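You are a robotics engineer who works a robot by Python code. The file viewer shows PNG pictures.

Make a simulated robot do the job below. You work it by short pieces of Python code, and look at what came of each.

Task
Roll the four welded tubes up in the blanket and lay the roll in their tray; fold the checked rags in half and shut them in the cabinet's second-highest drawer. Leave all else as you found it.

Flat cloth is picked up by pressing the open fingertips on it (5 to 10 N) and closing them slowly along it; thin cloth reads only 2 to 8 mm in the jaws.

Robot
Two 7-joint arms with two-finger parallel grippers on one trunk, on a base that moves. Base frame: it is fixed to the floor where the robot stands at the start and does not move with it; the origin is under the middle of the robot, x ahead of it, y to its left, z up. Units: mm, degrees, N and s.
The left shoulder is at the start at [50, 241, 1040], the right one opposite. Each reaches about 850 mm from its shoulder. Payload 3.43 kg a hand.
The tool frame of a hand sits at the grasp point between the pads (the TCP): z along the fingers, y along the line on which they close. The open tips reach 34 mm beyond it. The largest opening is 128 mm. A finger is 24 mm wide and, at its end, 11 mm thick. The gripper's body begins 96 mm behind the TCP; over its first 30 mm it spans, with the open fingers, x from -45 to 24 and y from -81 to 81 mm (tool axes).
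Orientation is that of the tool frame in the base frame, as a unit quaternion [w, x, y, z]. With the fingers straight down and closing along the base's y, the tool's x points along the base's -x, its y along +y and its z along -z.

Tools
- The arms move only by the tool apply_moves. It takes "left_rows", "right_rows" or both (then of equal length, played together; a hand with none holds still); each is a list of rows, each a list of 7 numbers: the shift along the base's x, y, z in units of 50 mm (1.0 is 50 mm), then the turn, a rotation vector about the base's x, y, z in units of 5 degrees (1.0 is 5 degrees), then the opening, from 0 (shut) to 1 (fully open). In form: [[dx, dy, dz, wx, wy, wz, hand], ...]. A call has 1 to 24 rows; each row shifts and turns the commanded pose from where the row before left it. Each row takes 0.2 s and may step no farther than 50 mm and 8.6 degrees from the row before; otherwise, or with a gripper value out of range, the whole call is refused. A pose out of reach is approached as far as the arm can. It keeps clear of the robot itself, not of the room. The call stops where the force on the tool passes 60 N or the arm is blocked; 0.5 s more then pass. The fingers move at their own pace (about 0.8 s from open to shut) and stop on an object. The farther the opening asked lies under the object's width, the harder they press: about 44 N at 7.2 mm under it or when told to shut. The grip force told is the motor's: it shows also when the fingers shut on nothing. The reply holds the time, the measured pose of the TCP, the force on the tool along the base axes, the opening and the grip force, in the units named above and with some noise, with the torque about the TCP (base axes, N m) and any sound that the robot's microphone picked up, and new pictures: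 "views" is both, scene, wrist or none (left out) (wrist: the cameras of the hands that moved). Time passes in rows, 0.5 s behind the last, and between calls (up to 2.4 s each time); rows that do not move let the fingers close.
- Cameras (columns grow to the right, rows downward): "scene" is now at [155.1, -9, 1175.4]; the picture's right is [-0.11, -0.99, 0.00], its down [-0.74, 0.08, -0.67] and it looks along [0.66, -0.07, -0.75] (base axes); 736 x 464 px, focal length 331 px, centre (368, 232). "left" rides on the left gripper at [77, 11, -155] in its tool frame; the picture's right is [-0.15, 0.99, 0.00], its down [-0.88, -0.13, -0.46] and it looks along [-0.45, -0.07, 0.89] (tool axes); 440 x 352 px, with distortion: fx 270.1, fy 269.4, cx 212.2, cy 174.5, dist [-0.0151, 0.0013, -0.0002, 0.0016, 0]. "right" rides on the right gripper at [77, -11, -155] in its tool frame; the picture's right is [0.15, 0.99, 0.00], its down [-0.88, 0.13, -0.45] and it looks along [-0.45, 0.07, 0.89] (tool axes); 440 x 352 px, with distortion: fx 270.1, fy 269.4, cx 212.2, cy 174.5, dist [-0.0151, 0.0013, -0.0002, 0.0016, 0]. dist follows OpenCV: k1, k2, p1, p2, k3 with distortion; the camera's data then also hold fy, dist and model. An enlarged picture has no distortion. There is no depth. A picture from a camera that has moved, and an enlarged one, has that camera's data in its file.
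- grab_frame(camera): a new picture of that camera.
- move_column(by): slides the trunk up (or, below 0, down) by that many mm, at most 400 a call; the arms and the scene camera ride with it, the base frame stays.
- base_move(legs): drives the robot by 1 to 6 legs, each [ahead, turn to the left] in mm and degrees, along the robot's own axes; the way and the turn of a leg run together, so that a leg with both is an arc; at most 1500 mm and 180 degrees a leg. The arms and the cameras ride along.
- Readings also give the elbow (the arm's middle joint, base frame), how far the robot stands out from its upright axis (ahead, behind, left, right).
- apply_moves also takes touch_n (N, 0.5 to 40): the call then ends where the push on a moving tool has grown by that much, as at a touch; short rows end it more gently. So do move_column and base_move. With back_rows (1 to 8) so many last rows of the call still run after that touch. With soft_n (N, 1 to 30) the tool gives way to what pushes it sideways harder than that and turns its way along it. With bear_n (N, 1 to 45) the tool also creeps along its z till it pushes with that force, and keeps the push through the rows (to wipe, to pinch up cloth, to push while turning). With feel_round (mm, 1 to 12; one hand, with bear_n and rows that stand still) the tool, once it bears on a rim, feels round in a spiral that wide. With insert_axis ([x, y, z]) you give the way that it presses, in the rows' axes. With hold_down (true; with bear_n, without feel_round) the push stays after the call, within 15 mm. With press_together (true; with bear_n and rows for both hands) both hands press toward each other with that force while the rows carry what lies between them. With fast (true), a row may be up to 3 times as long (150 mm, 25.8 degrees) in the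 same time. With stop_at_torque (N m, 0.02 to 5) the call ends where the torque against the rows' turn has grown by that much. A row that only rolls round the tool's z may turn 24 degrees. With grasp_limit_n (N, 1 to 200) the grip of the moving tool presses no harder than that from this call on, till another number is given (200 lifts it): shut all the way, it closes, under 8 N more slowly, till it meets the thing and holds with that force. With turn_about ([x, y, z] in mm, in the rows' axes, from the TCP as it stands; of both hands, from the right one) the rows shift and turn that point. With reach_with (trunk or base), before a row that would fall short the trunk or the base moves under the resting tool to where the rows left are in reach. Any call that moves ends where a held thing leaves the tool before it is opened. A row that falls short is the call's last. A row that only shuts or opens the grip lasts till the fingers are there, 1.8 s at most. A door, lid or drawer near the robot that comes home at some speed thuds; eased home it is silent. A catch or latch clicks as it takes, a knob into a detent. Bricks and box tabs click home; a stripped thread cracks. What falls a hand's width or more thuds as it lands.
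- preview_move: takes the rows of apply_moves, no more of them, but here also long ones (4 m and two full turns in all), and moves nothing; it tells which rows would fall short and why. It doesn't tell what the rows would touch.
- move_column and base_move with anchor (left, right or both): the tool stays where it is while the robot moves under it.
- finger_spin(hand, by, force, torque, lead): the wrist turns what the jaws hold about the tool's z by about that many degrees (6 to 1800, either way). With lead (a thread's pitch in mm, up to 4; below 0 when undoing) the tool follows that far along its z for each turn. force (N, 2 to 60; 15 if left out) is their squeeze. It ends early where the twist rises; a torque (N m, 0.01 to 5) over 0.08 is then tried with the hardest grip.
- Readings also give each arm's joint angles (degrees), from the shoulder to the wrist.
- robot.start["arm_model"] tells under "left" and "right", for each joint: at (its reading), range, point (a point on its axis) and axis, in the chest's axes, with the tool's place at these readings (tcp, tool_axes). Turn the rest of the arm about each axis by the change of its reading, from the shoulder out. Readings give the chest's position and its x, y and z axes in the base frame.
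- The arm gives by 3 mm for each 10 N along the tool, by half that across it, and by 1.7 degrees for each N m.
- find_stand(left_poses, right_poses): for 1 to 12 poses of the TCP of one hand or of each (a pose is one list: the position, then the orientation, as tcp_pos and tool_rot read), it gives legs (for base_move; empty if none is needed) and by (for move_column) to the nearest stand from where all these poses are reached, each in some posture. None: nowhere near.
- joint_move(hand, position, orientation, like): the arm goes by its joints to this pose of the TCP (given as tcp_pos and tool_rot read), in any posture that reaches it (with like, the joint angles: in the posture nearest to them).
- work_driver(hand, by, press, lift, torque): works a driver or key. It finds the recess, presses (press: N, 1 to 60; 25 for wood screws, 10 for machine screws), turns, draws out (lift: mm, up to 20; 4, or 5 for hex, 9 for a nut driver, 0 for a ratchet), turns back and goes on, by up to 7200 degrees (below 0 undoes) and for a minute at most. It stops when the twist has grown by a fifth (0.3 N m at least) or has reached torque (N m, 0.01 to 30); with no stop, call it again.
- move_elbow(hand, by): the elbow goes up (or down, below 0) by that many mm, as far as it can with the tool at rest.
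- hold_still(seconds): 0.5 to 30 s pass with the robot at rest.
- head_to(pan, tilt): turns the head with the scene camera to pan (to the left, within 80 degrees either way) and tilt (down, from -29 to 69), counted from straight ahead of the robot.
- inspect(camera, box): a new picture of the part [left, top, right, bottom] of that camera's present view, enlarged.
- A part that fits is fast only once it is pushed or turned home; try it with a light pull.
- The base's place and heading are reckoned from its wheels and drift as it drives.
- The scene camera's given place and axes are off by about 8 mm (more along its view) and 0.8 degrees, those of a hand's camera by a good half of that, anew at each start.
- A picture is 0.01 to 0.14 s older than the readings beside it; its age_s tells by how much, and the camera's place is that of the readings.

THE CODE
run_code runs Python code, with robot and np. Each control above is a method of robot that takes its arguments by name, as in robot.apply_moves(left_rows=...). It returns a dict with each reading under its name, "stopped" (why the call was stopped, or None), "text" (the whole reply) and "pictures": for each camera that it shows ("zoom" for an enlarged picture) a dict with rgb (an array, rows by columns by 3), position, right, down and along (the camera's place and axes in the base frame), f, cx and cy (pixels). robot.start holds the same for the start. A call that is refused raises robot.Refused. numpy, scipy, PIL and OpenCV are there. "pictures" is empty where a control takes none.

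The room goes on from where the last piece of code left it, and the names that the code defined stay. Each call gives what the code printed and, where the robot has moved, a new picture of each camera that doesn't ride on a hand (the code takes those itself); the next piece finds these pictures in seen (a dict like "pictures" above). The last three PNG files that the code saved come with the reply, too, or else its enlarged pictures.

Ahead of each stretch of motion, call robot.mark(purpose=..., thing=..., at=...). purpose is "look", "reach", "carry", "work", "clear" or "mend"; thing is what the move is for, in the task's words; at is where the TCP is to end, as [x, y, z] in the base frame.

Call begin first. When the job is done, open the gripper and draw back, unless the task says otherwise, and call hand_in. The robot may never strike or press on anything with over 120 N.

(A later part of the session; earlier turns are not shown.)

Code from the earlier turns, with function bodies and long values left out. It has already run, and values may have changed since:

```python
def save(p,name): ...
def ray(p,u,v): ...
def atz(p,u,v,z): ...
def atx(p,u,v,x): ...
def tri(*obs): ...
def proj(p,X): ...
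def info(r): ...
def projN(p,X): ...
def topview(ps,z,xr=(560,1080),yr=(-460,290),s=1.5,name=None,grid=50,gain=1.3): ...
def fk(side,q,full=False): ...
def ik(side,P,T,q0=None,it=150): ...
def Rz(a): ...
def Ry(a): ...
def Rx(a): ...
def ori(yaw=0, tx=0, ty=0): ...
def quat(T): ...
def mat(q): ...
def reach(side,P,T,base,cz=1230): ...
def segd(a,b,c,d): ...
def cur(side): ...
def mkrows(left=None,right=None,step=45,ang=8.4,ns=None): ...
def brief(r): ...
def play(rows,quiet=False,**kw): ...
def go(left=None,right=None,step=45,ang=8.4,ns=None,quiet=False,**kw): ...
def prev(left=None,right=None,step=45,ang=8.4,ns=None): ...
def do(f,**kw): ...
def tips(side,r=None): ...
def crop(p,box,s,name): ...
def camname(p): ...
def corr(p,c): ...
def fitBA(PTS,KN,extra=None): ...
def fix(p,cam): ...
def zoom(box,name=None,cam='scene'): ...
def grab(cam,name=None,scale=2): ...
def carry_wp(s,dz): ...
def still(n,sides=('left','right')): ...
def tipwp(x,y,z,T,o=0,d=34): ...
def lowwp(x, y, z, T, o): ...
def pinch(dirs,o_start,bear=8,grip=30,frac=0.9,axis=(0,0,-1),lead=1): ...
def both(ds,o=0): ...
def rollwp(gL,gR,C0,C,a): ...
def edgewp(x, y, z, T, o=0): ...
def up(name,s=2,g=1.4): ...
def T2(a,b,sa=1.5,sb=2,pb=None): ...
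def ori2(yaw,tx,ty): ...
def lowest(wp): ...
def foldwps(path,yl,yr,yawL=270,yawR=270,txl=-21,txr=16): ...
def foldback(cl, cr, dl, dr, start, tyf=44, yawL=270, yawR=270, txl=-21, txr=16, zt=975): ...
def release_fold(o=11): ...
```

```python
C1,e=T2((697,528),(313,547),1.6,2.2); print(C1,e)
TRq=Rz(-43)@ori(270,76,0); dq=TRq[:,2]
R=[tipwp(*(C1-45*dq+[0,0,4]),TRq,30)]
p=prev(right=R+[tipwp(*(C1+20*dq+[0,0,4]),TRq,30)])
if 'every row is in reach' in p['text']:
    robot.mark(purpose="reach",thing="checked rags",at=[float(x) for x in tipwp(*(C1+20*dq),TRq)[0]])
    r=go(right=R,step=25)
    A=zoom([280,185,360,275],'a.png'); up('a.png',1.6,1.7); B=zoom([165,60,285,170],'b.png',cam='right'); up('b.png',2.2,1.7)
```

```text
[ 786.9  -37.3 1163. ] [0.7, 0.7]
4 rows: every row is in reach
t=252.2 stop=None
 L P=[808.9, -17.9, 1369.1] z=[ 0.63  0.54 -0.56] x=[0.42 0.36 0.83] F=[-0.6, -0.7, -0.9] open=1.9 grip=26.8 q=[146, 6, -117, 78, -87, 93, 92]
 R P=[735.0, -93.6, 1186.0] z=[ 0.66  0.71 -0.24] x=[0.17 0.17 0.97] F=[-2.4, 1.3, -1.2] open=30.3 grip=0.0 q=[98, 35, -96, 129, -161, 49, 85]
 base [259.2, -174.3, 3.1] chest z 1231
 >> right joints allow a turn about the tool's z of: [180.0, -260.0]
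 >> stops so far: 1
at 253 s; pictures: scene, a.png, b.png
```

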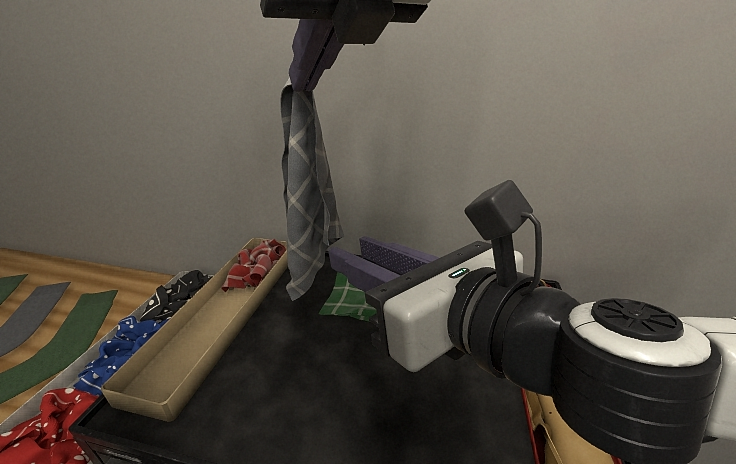

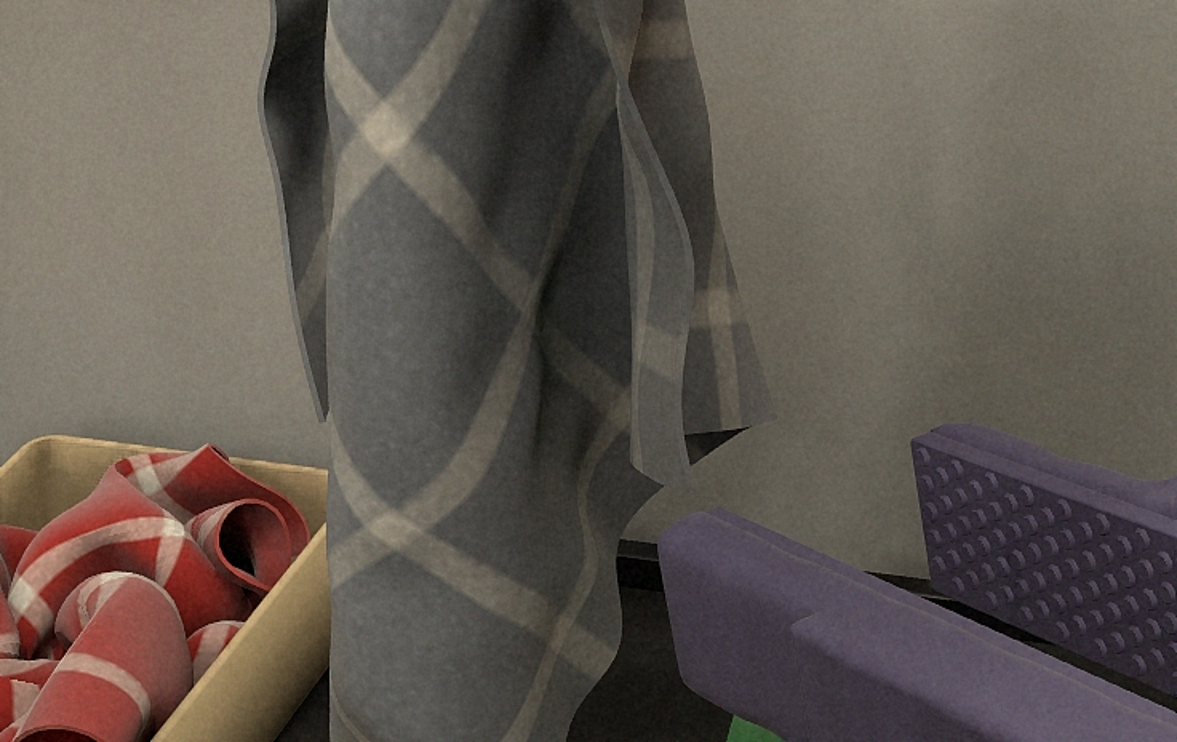

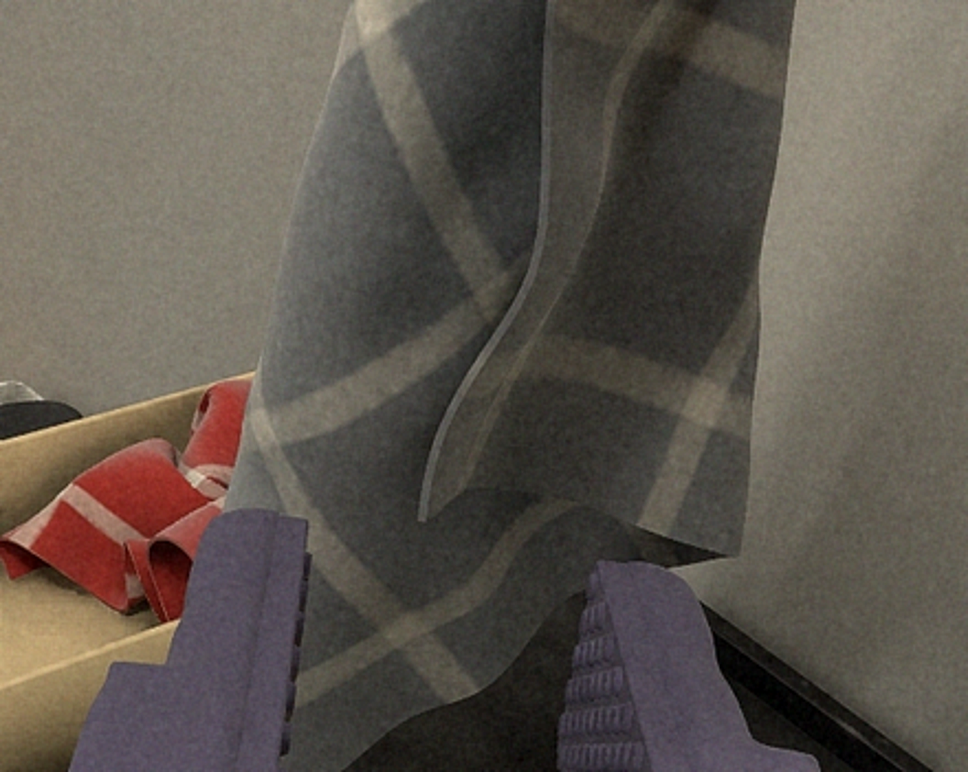

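```python
C1b,e=T2((690,487),(422,520),1.6,2.2); print(C1b,e)
Cm=(C1+C1b)/2 if np.linalg.norm(C1-C1b)<12 else None
if Cm is not None:
    R=[tipwp(*(Cm+19*dq+[0,0,4]),TRq,30)]
    r=go(right=R,step=17,quiet=True)
    B=zoom([165,100,285,200],'c.png',cam='right'); up('c.png',2,1.7)
    r=go(right=[(None,None,0)],grasp_limit_n=30,quiet=True); r=play(still(2,['right']))
    A=zoom([280,185,360,275],'a.png'); up('a.png',1.6,1.7); B=zoom([165,60,285,170],'b.png',cam='right'); up('b.png',2.2,1.7)
```

```text
[ 782.3  -41.6 1168.1] [1.2, 1.2]
t=257.7 stop=None
 L P=[808.9, -17.8, 1369.1] z=[ 0.63  0.54 -0.56] x=[0.42 0.36 0.83] F=[-0.6, -0.9, 0.0] open=1.9 grip=26.5 q=[146, 5, -117, 78, -87, 93, 92]
 R P=[774.7, -49.7, 1172.6] z=[ 0.67  0.71 -0.24] x=[0.16 0.18 0.97] F=[-3.6, -0.6, -1.3] open=1.7 grip=27.2 q=[96, 25, -96, 117, -163, 47, 85]
 base [259.2, -174.3, 3.1] chest z 1231
 >> right joints allow a turn about the tool's z of: [170.0, -260.0]
 >> stops so far: 1
at 258 s; pictures: scene, c.png, a.png, b.png
```

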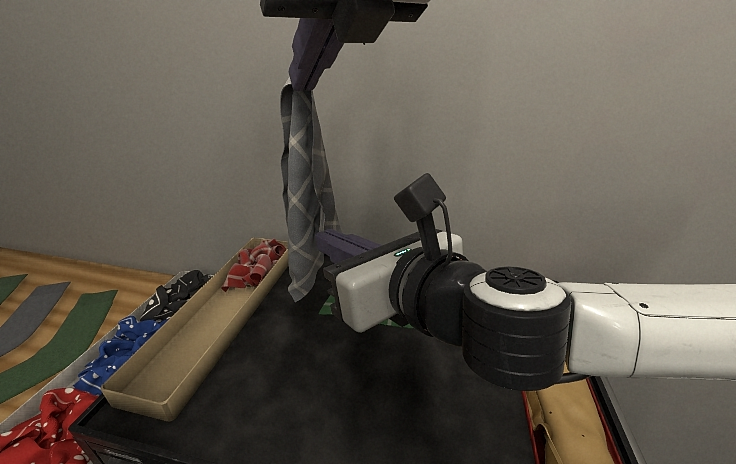

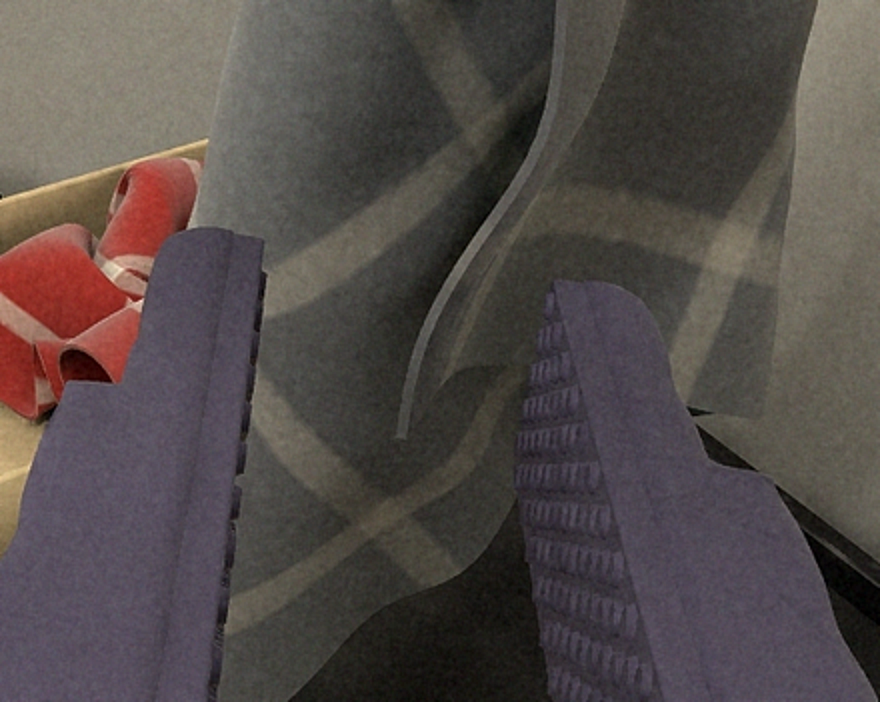

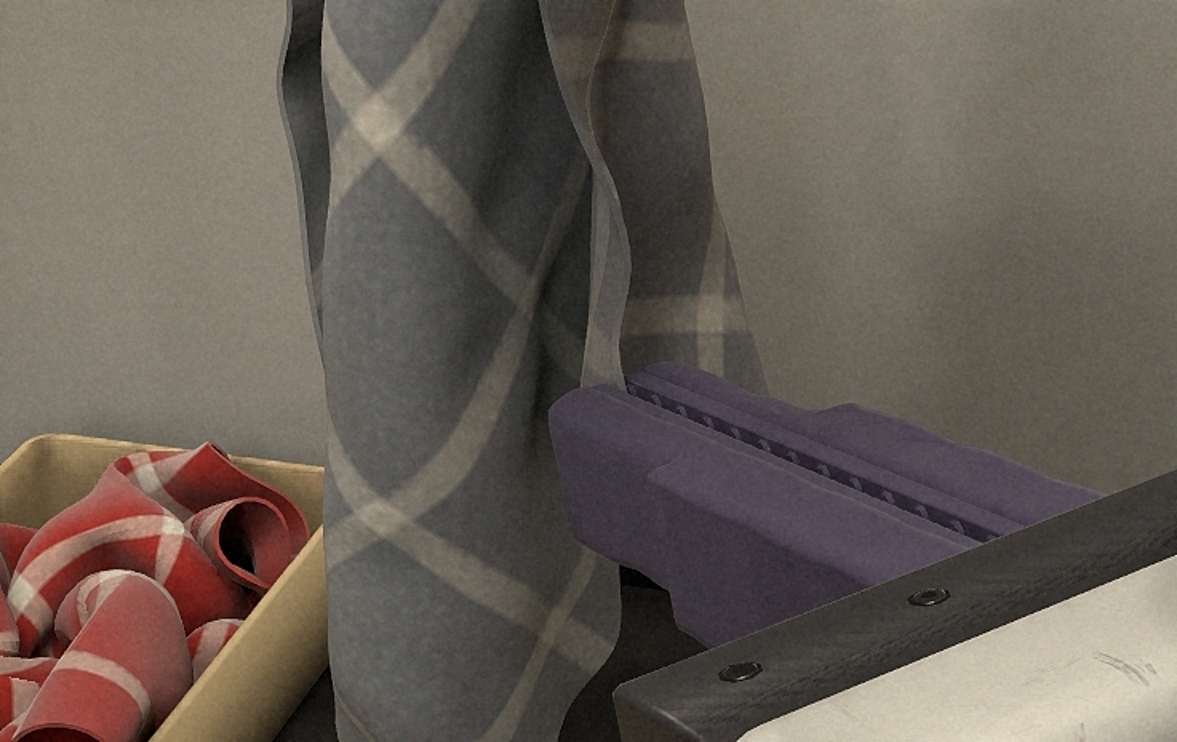

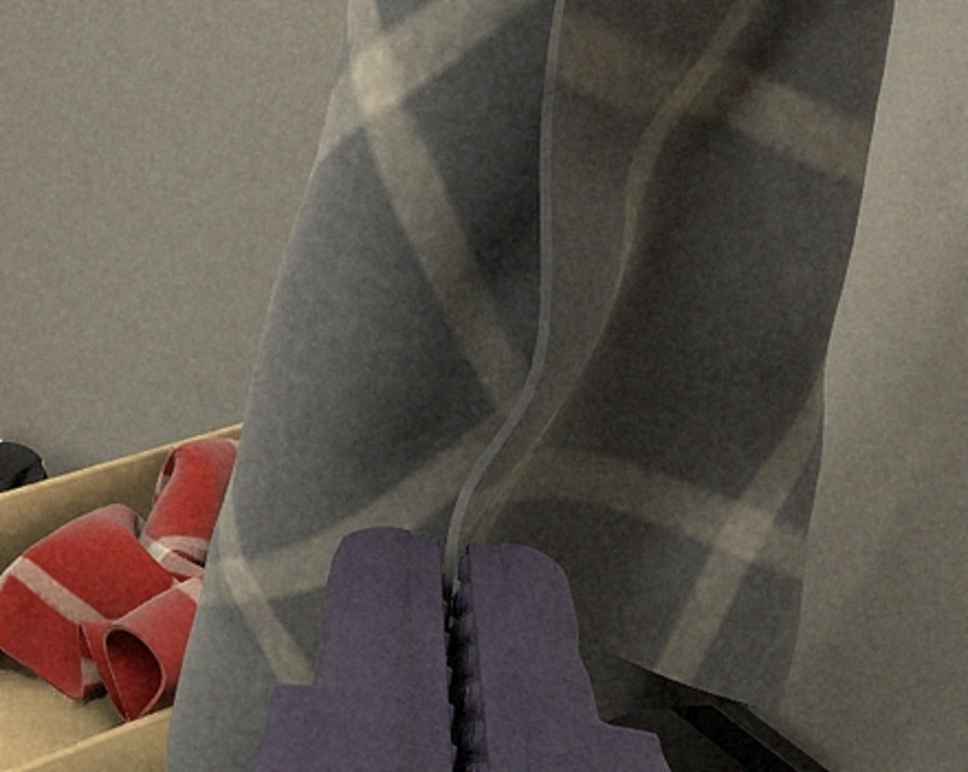

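```python
L=[tipwp(795,0,1305,Rz(65)@ori(90,-42),0),tipwp(750,0,1245,ori(90,-24),0)]
R=[tipwp(770,-125,1195,Rz(-20)@ori(270,52),0),tipwp(750,-195,1245,ori(270,20),0)]
p=prev(L,R)
if 'every row is in reach' in p['text']:
    robot.mark(purpose="work",thing="checked rags",at=[float(x) for x in L[-1][0]])
    r=go(L,R)
    A=zoom([230,170,530,390],'a.png'); up('a.png',1.5)
```

```text
16 rows: every row is in reach
t=261.6 stop=None
 L P=[750.6, 13.1, 1274.6] z=[-0.01 -0.41 -0.91] x=[ 0.   -0.91  0.41] F=[-0.2, 1.4, 2.6] open=1.9 grip=27.1 q=[121, 35, -93, 69, -50, 98, -50]
 R P=[749.6, -208.0, 1277.0] z=[-0.    0.34 -0.94] x=[0.   0.94 0.34] F=[-1.1, 0.6, 0.1] open=1.7 grip=27.4 q=[128, 23, -101, 71, -45, 89, -35]
 base [259.2, -174.3, 3.1] chest z 1231
 >> left joints allow a turn about the tool's z of: [130.0, -240.0]
 >> right joints allow a turn about the tool's z of: [230.0, -140.0]
 >> stops so far: 1
at 262 s; pictures: scene, a.png
```

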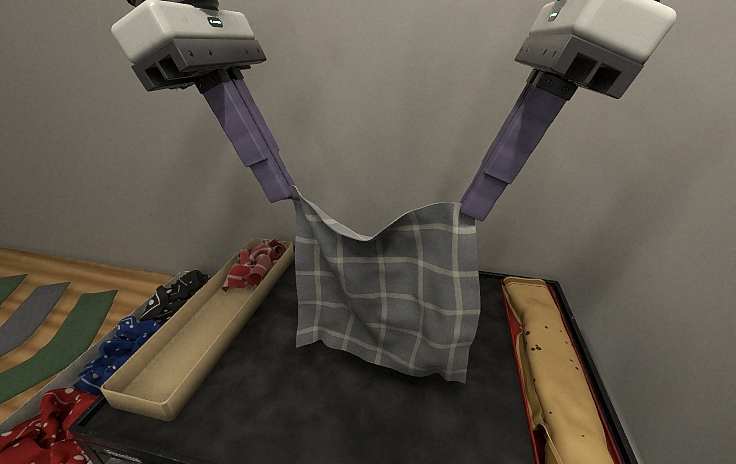

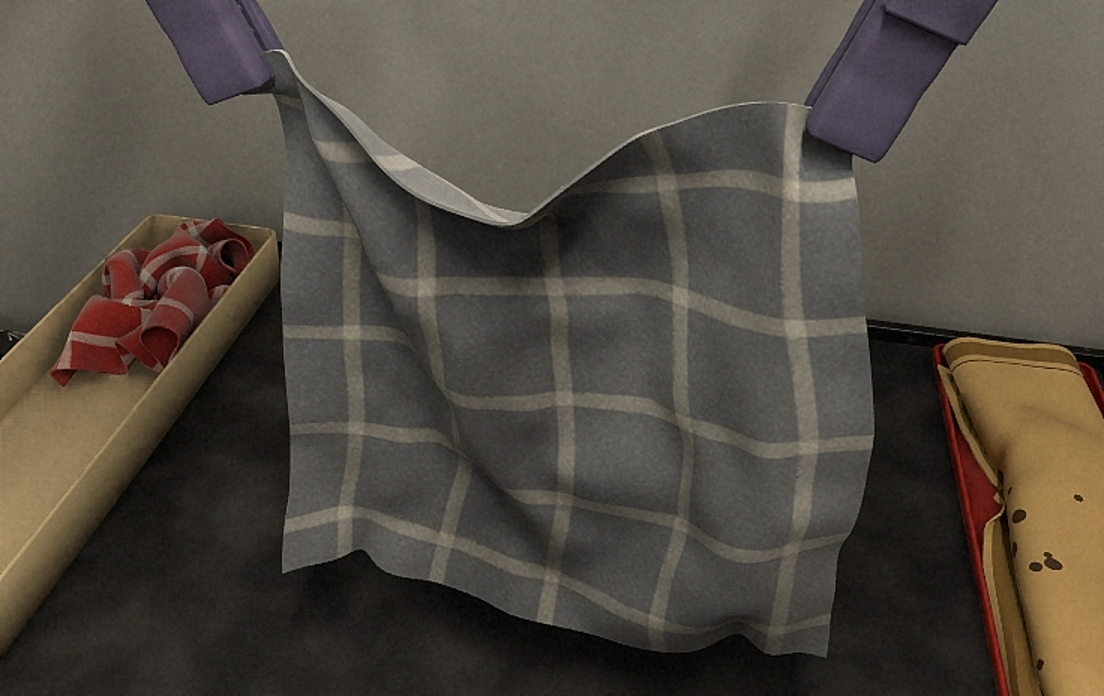

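```python
L,R=foldwps([(720,1215,10)],12,-213,yawL=90,txl=-17,txr=16)
p=prev(L,R)
if 'every row is in reach' in p['text']:
    robot.mark(purpose="work",thing="checked rags",at=[float(x) for x in L[-1][0]])
    r=go(L,R,step=10)
    A=zoom([220,190,530,430],'a.png'); up('a.png',1.5); WR9=grab('right','b.png'); WL9=grab('left','c.png')
```

```text
2 rows: every row is in reach
t=265.4 stop=None
 L P=[714.5, 22.0, 1247.5] z=[ 0.17 -0.3  -0.94] x=[-0.05 -0.96  0.29] F=[-1.3, 0.1, 0.6] open=1.9 grip=26.8 q=[125, 46, -94, 93, -59, 89, -43]
 R P=[713.7, -222.4, 1247.0] z=[ 0.17  0.28 -0.95] x=[-0.05  0.96  0.27] F=[-1.3, 2.0, -1.6] open=1.7 grip=26.8 q=[135, 31, -105, 95, -53, 77, -27]
 base [259.2, -174.3, 3.1] chest z 1231
 >> left joints allow a turn about the tool's z of: [130.0, -230.0]
 >> right joints allow a turn about the tool's z of: [220.0, -150.0]
 >> stops so far: 1
at 266 s; pictures: scene, a.png, b.png, c.png
```

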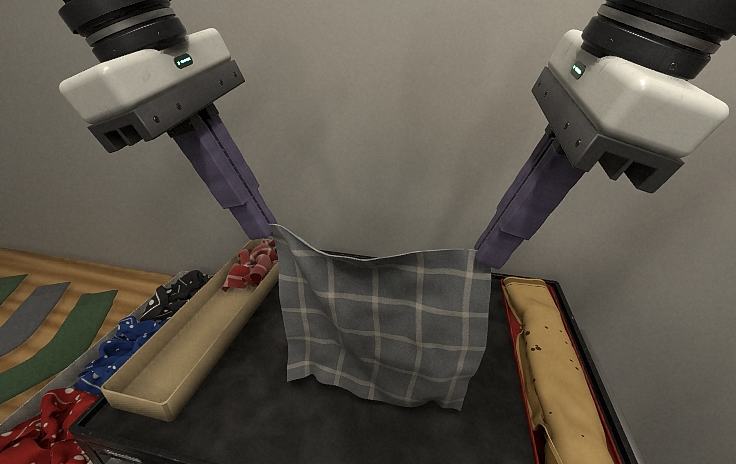

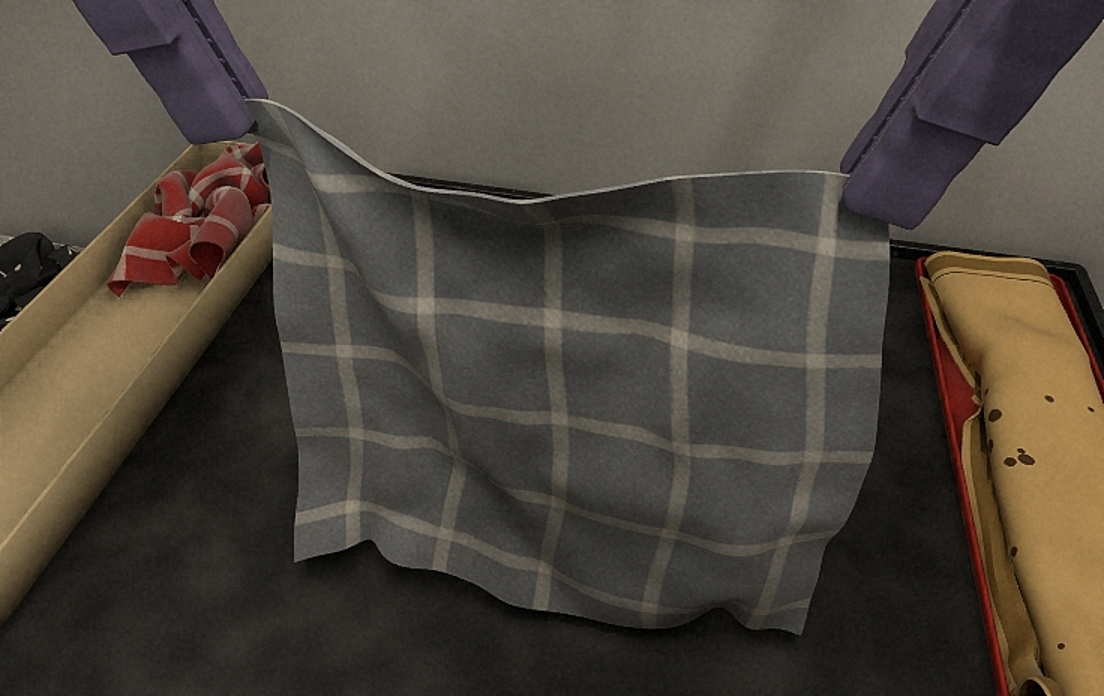

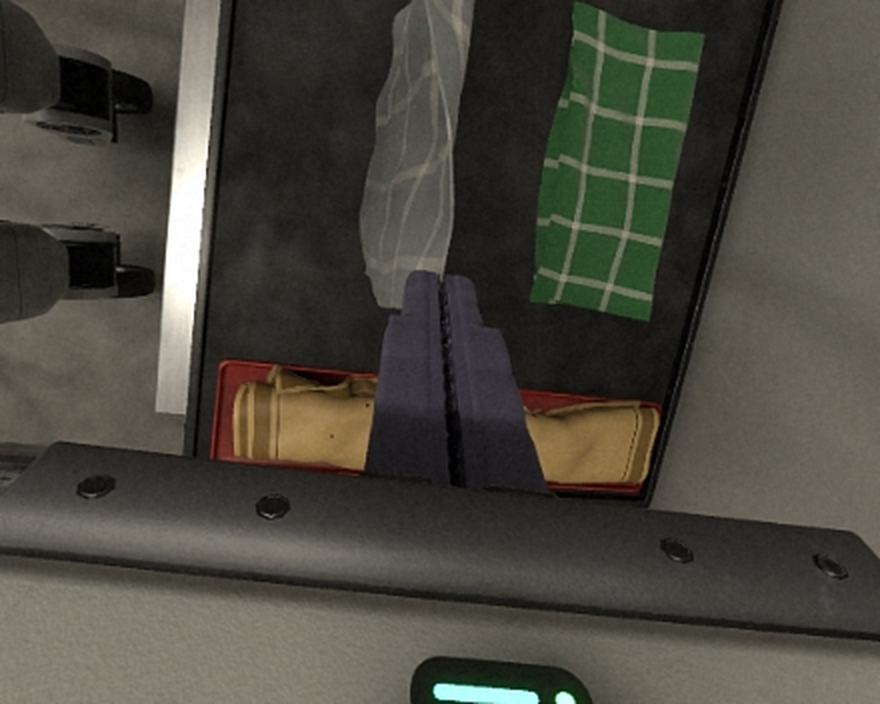

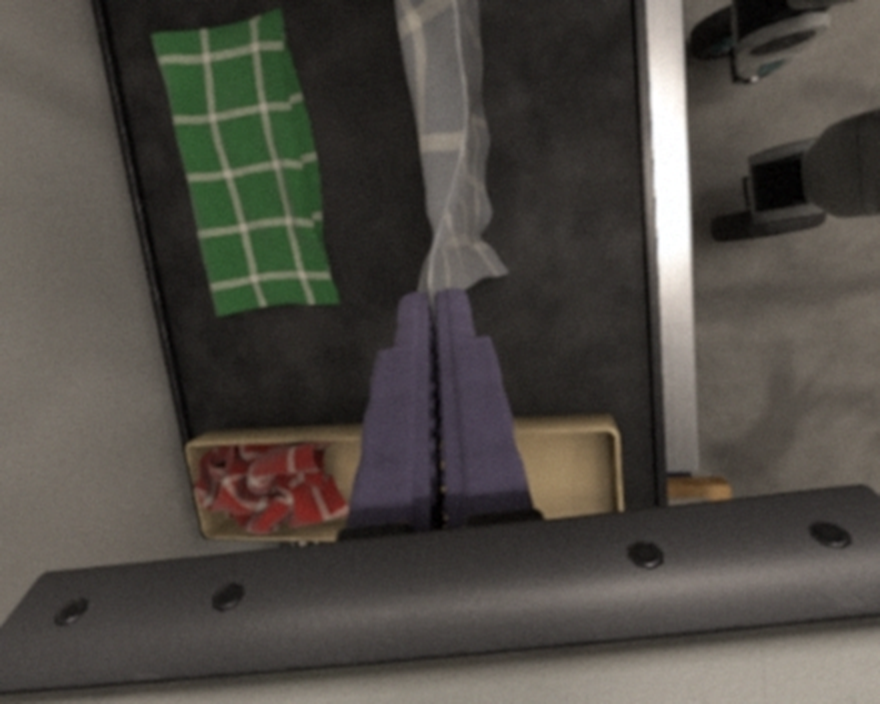

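```python
print(atx(A,294/1.5,561/1.5,735),atx(A,802/1.5,634/1.5,718))
path1=[(728,1205,14),(757,1184,20),(792,1151,26),(826,1116,32),(850,1088,36)]
L,R=foldwps(path1,17,-218,yawL=90,txl=-17,txr=16)
p=prev(L,R,step=18)
if 'every row is in reach' in p['text']:
    robot.mark(purpose="work",thing="checked rags",at=[float(x) for x in L[-1][0]])
    r=go(L,R,step=[8,16,18,18,18])
    r=do(robot.head_to,pan=4,tilt=45)
    WL9=grab('left','b.png'); WR9=grab('right','c.png'); S9=grab('scene')
```

```text
[735.     28.164 939.935] [ 718.    -222.708  984.097]
12 rows: every row is in reach
t=270.0 stop=None
 L P=[831.7, 27.2, 1115.4] z=[ 0.56 -0.29 -0.77] x=[-0.17 -0.96  0.23] F=[-1.5, 1.7, 0.7] open=1.9 grip=27.2 q=[109, 51, -103, 104, -94, 53, -41]
 R P=[831.0, -226.8, 1114.3] z=[ 0.56  0.27 -0.78] x=[-0.16  0.96  0.22] F=[-1.5, -0.6, -1.7] open=1.7 grip=27.3 q=[124, 31, -120, 106, -97, 46, -11]
 base [259.2, -174.3, 3.1] chest z 1231
 >> left joints allow a turn about the tool's z of: [130.0, -210.0]
 >> right joints allow a turn about the tool's z of: [190.0, -160.0]
 >> stops so far: 1
t=271.2 stop=None
 L P=[831.8, 27.3, 1114.9] z=[ 0.56 -0.29 -0.77] x=[-0.17 -0.96  0.23] F=[-1.6, 1.7, 0.8] open=1.9 grip=27.1 q=[109, 51, -103, 104, -94, 53, -41]
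 R P=[831.0, -226.9, 1114.3] z=[ 0.56  0.27 -0.78] x=[-0.16  0.96  0.22] F=[-1.7, -0.6, -1.7] open=1.7 grip=27.0 q=[124, 31, -120, 106, -97, 46, -11]
 base [259.2, -174.3, 3.1] chest z 1231
 >> stops so far: 1
at 271 s; pictures: scene, b.png, c.png
```

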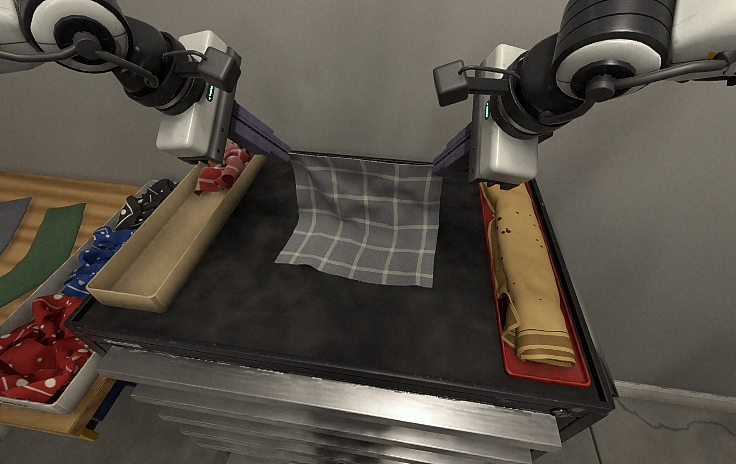

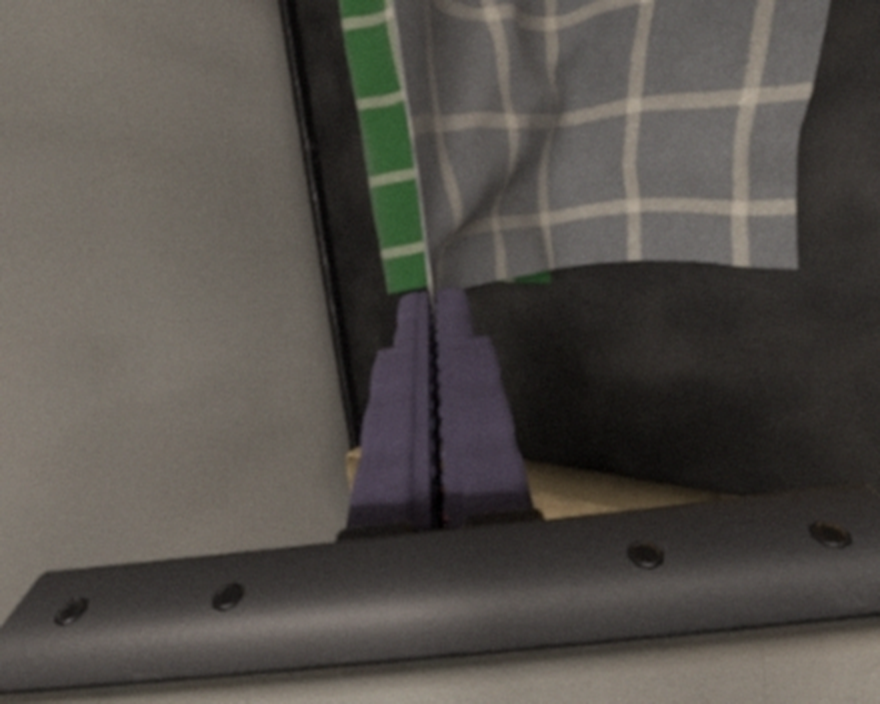

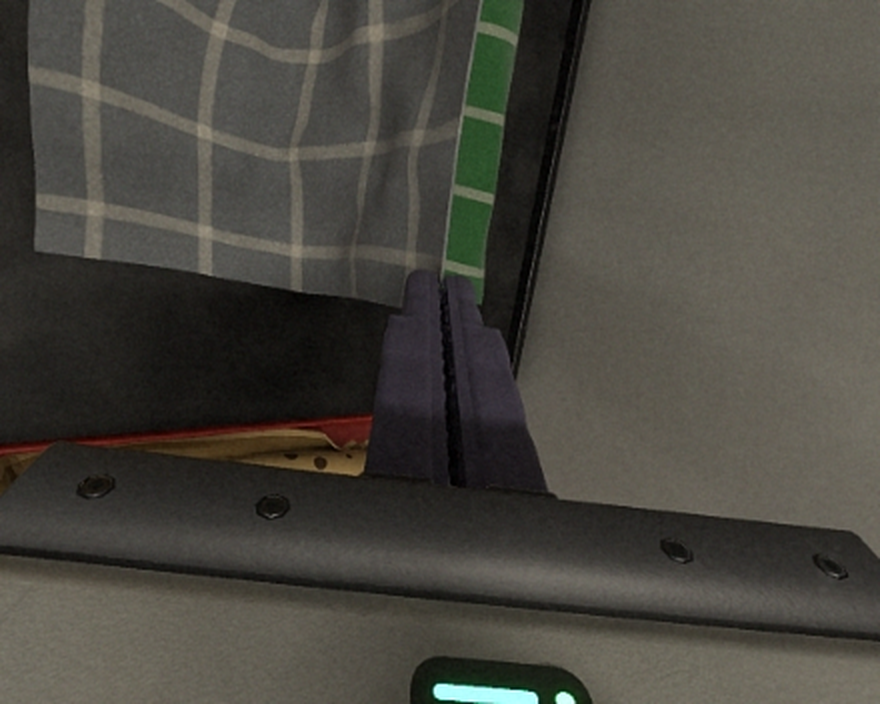

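```python
bl=tri((S9,275,263),(WL9,798/2,269/2)); br=tri((S9,433,288),(WR9,35/2,250/2)); print(bl,br)
bl=atz(WL9,798/2,269/2,960); br=atz(WR9,35/2,250/2,960); print(bl,br)
mid=(bl[1]+br[1])/2-2
L,R=foldback((bl[0]+9,mid+117),(br[0]+11,mid-117),0,0,((850,17),(850,-218),36),tyf=42,yawL=90,txl=-17)
print(lowest(L[-1]),lowest(R[-1]),L[-1][0],R[-1][0])
p=prev(L,R,step=20)
```

```text
(array([747.808,  22.78 , 956.328]), [1.1, 1.1]) (array([ 730.049, -224.   ,  960.102]), [0.1, 0.1])
[747.041  23.36  960.   ] [ 730.063 -223.904  960.   ]
(965.2, 1003.4) (965.4, 1004.4) [734.285  24.668 999.163] [ 719.194 -228.644  999.288]
11 rows: every row is in reach
at 271 s; pictures: scene
```

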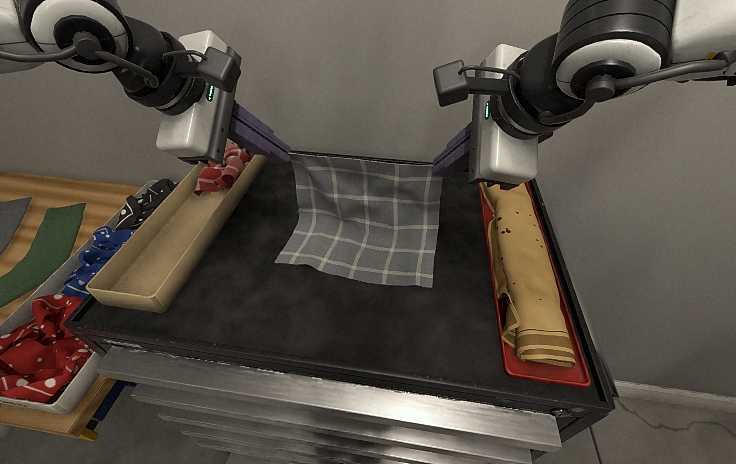

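```python
for w in L: print('L',np.round(w[0]),w[2])
for w in R: print('R',np.round(w[0]),w[2])
print(cur('left')[0],cur('right')[0])
p=grab('scene','s.png')
```

```text
L [ 824.   27. 1086.] 0
L [ 798.   26. 1077.] 0
L [ 771.   26. 1056.] 0
L [ 748.   25. 1030.] 0
L [ 737.   25. 1009.] 0
L [734.  25. 999.] 0
R [ 823. -227. 1086.] 0
R [ 793. -228. 1077.] 0
R [ 762. -228. 1056.] 0
R [ 735. -228. 1030.] 0
R [ 723. -229. 1009.] 0
R [ 719. -229.  999.] 0
[ 831.8   27.3 1114.9] [ 831.  -226.9 1114.3]
at 271 s; pictures: s.png
```

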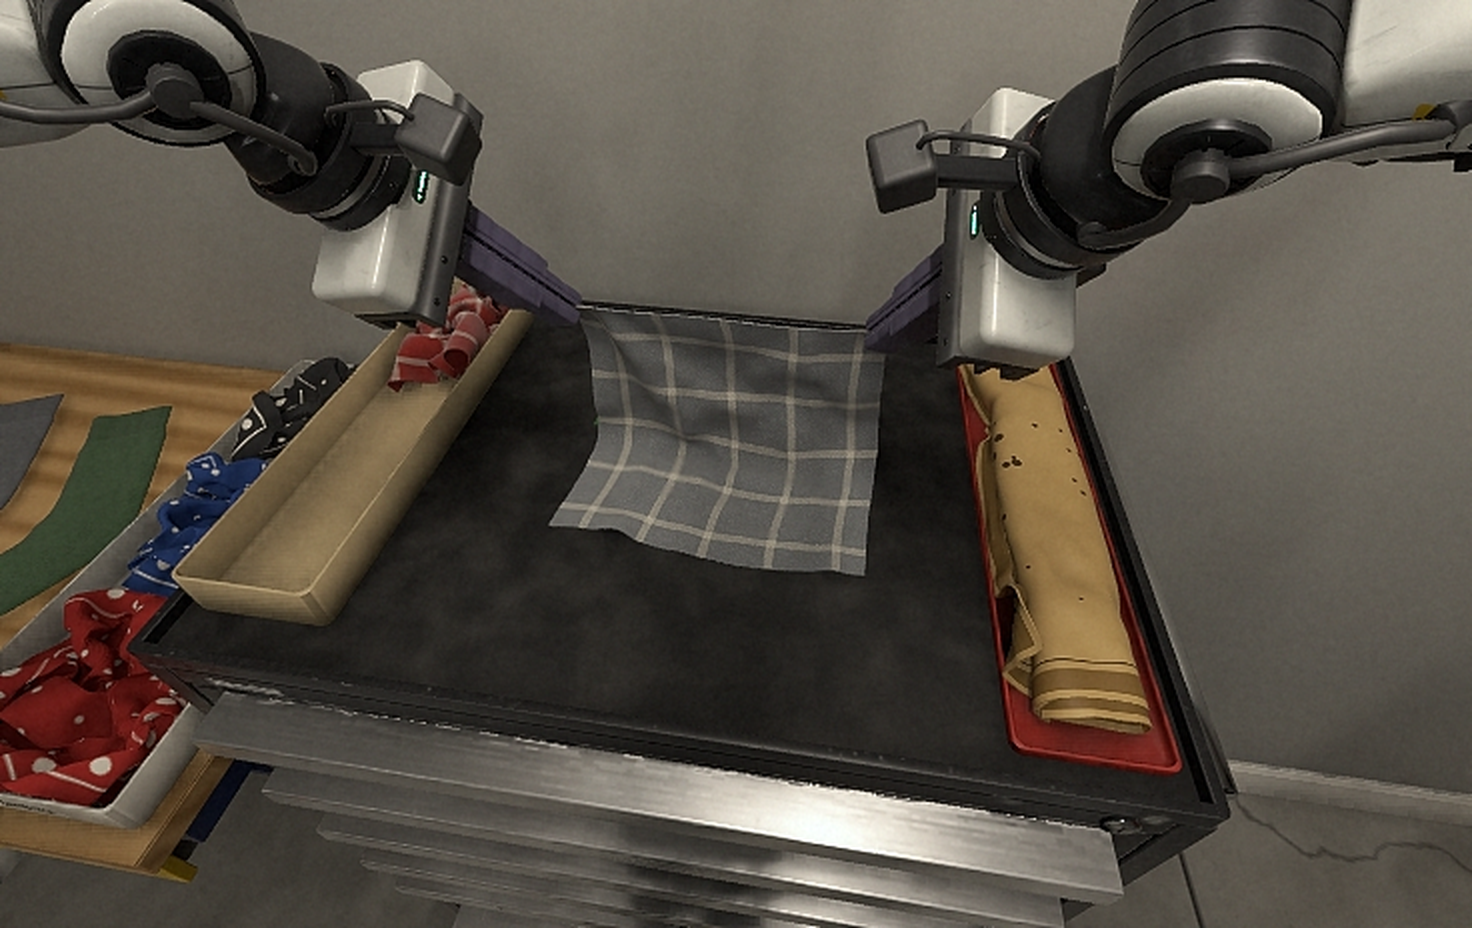

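```python
robot.mark(purpose="work",thing="checked rags",at=[float(x) for x in L[-1][0]])
r=go(L,R,step=20)
p=zoom([220,120,520,340],'z.png')
```

```text
t=273.8 stop=None
 L P=[733.2, 24.6, 998.9] z=[ 0.64 -0.29 -0.71] x=[-0.2  -0.96  0.21] F=[-1.2, 2.2, 1.6] open=1.9 grip=27.3 q=[95, 64, -110, 130, -136, 45, -13]
 R P=[719.2, -229.2, 999.4] z=[ 0.64  0.28 -0.71] x=[-0.18  0.96  0.21] F=[-0.7, 0.4, -0.2] open=1.7 grip=26.4 q=[111, 32, -126, 133, -145, 59, 30]
 base [259.2, -174.3, 3.1] chest z 1231
 >> left joints allow a turn about the tool's z of: [180.0, -200.0]
 >> right joints allow a turn about the tool's z of: [210.0, -230.0]
 >> stops so far: 1
at 274 s; pictures: scene, z.png
```

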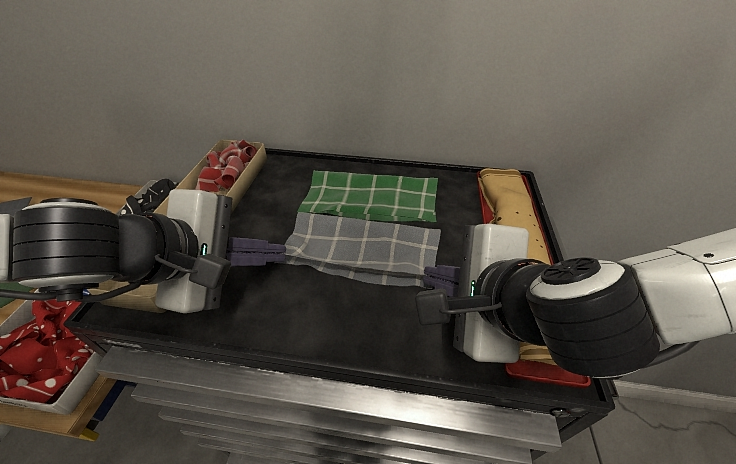

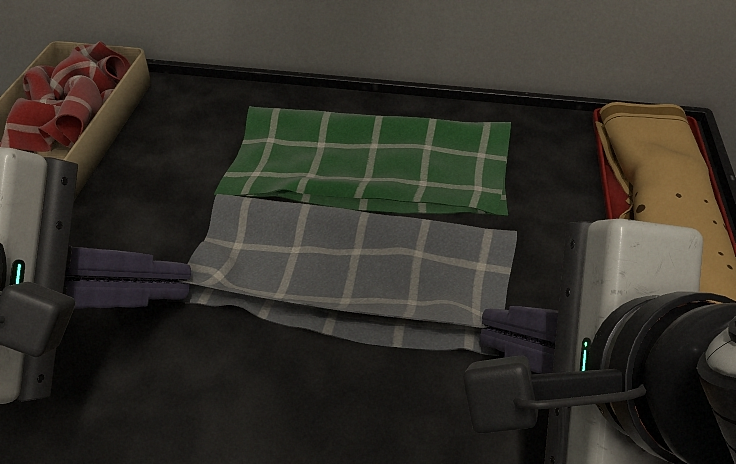

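```python
p=zoom([270,200,450,313],'z.png')
pl=grab('left','l.png'); pr=grab('right','r.png')
```

```text
at 274 s; pictures: z.png, l.png, r.png
```

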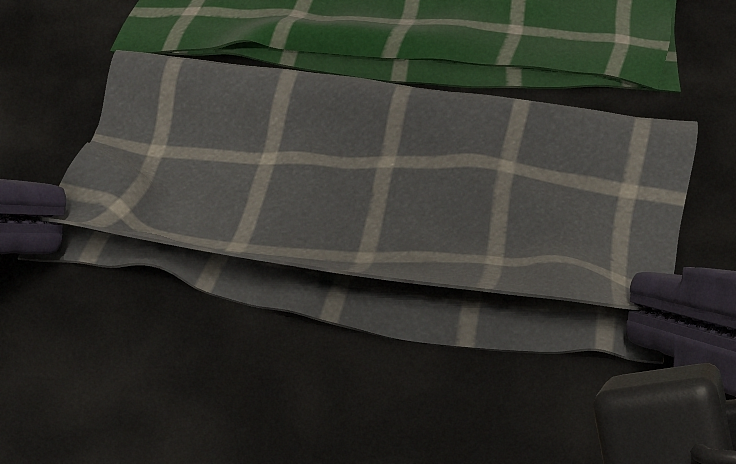

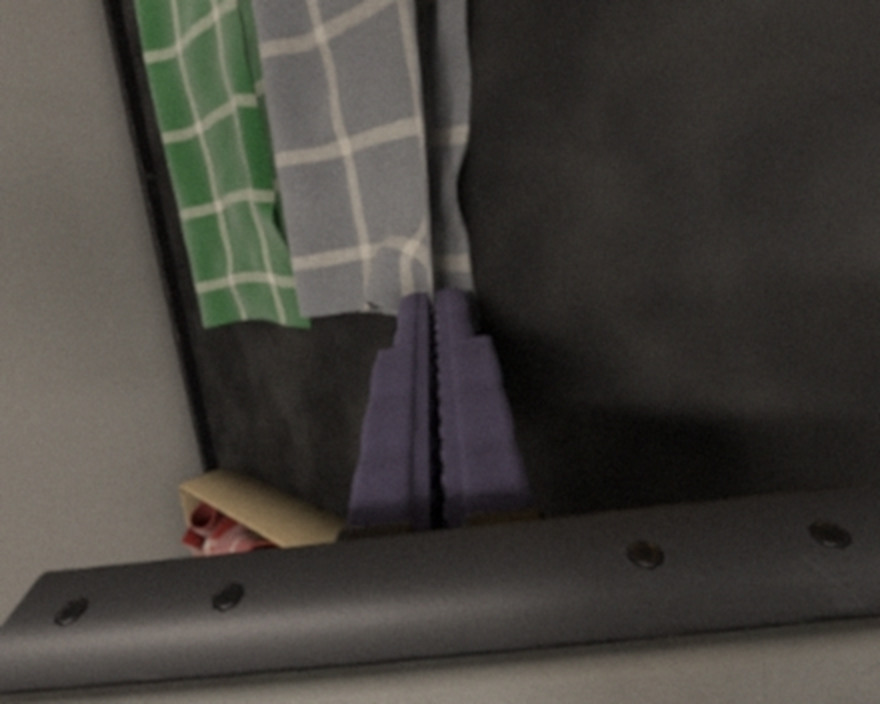

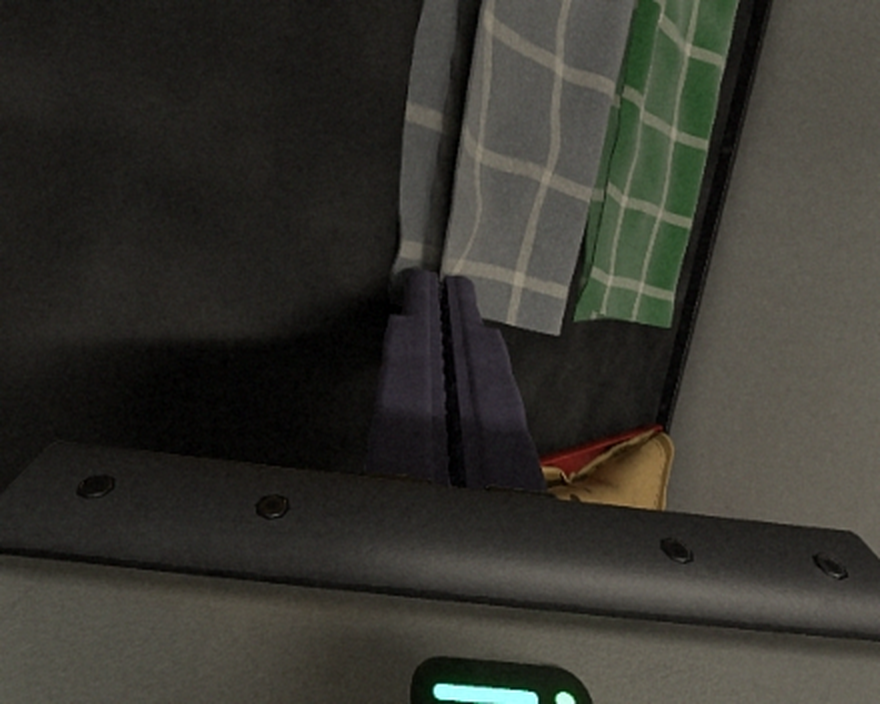

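```python
for q in [(20,259),(160,267),(200,290),(400,340),(520,352),(660,360)]: print('bottom',q,np.round(atz(p,*q,961)))
for q in [(65,222),(200,248),(400,281),(630,307)]: print('top',q,np.round(atz(p,*q,975)),np.round(atz(p,*q,982)))
for q in [(116,52),(400,84),(697,122)]: print('fold',q,np.round(atz(p,*q,965)))
print('tips',[np.round(cur(s)[0]+34*cur(s)[1][:,2]) for s in ('left','right')])
```

```text
bottom (20, 259) [745.  20. 961.]
bottom (160, 267) [748. -34. 961.]
bottom (200, 290) [739. -51. 961.]
bottom (400, 340) [ 726. -128.  961.]
bottom (520, 352) [ 727. -172.  961.]
bottom (660, 360) [ 730. -222.  961.]
top (65, 222) [753.   3. 975.] [748.  -0. 982.]
top (200, 248) [748. -51. 975.] [742. -53. 982.]
top (400, 281) [ 742. -126.  975.] [ 736. -127.  982.]
top (630, 307) [ 741. -209.  975.] [ 736. -208.  982.]
fold (116, 52) [860.  14. 965.]
fold (400, 84) [ 856. -112.  965.]
fold (697, 122) [ 850. -238.  965.]
tips [array([755.,  15., 975.]), array([ 741., -220.,  975.])]
at 274 s; pictures: none, as the robot has not moved
```

```python
PL,TL,_=cur('left'); PR,TR,_=cur('right')
robot.mark(purpose="work",thing="checked rags",at=[float(x) for x in PL+[-6,0,-1]])
go([(PL+[-6,0,-1],TL,0)],[(PR+[-8,0,-1],TR,0)],step=8,quiet=True)
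r=release_fold()
p=zoom([220,120,520,340],'z.png'); p2=zoom([170,120,290,220],'z2.png')
```

```text
t=276.8 stop=None
 L P=[688.1, 34.6, 1022.8] z=[ 0.64 -0.29 -0.71] x=[-0.2  -0.96  0.22] F=[1.6, 1.1, -0.9] open=11.1 grip=0.0 q=[99, 72, -111, 140, -133, 49, -15]
 R P=[671.0, -235.7, 1021.7] z=[ 0.64  0.28 -0.72] x=[-0.18  0.96  0.21] F=[-0.3, -0.9, 0.1] open=10.7 grip=0.1 q=[114, 33, -124, 143, -142, 66, 34]
 base [259.2, -174.3, 3.1] chest z 1232
 >> right hand out of reach, approached as far as the arm can: row 9 (row 9: joint 4 at its end (1 is at the shoulder); short by 4.0 mm and 0.0 degrees)
 >> left joints allow a turn about the tool's z of: [170.0, -190.0]
 >> right joints allow a turn about the tool's z of: [200.0, -240.0]
 >> stops so far: 1
at 277 s; pictures: scene, z.png, z2.png
```

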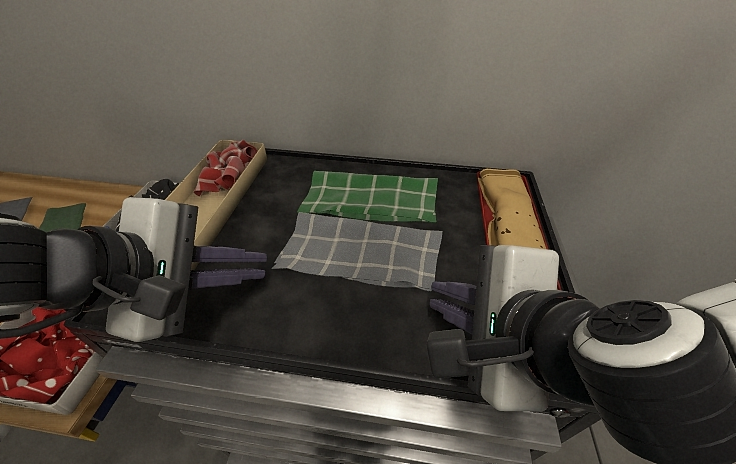

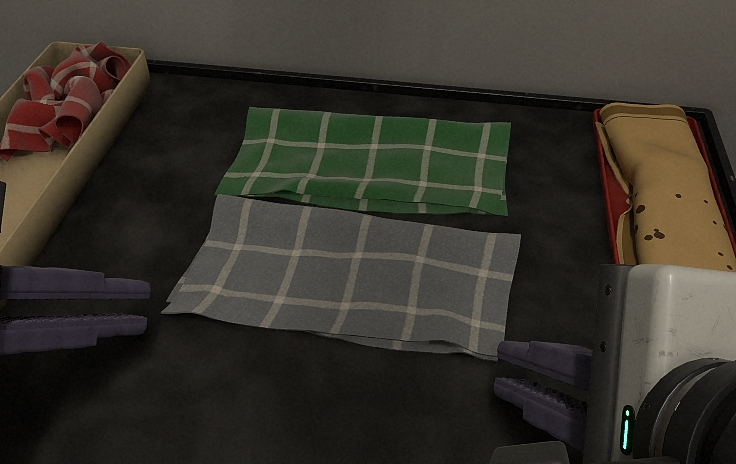

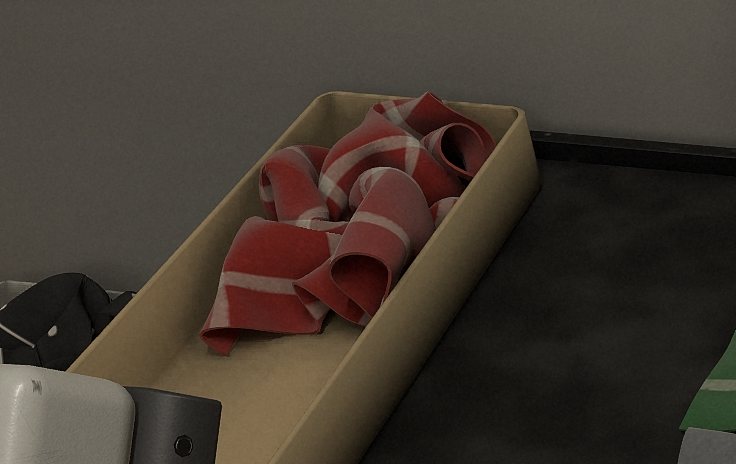

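```python
A=zoom([185,160,255,204],'z.png')
up('z.png',1,1.6) if False else None
from PIL import Image
im=np.asarray(Image.open('z.png')).astype(float); Image.fromarray(np.clip(255*(im/255)**0.65,0,255).astype(np.uint8)).save('z.png')
for q in [(222,355),(200,335),(320,333),(250,218),(295,285),(365,325)]: print(q,np.round(atz(p2,*q,965)),np.round(atz(p2,*q,980)),np.round(atz(p2,*q,995)))
```

```text
(222, 355) [879. 211. 965.] [862. 197. 980.] [845. 183. 995.]
(200, 335) [890. 227. 965.] [873. 212. 980.] [856. 197. 995.]
(320, 333) [898. 179. 965.] [880. 166. 980.] [863. 153. 995.]
(250, 218) [972. 245. 965.] [952. 230. 980.] [931. 215. 995.]
(295, 285) [927. 203. 965.] [909. 190. 980.] [890. 176. 995.]
(365, 325) [905. 163. 965.] [887. 150. 980.] [870. 138. 995.]
at 277 s; pictures: z.png
```

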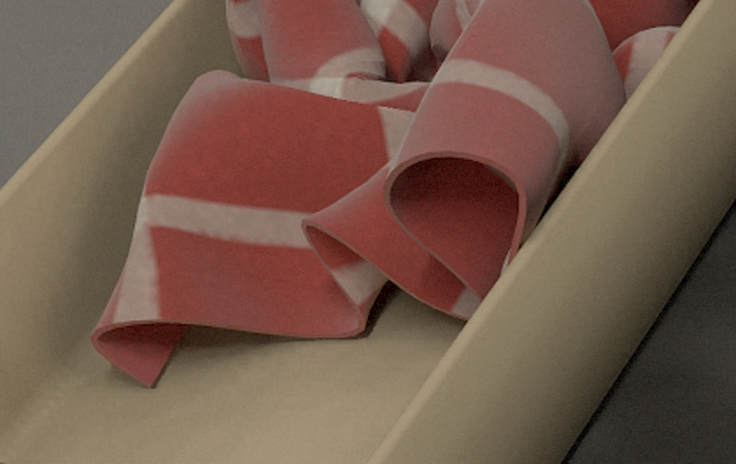

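```python
Tg=ori2(90,0,20)
W=[tipwp(735,60,1045,ori2(90,-12,36),20),tipwp(810,160,1065,ori2(90,-4,26),30),tipwp(862,205,1045,Tg,36)]
for w in W: print(lowest(w))
prev(W)
prev(W+[tipwp(885,210,966,Tg,36)])
```

```text
(1030.8, 1092.7)
(1052.9, 1143.2)
(1035.1, 1139.5)
7 rows: every row is in reach
9 rows: every row is in reach
at 277 s; pictures: scene
```

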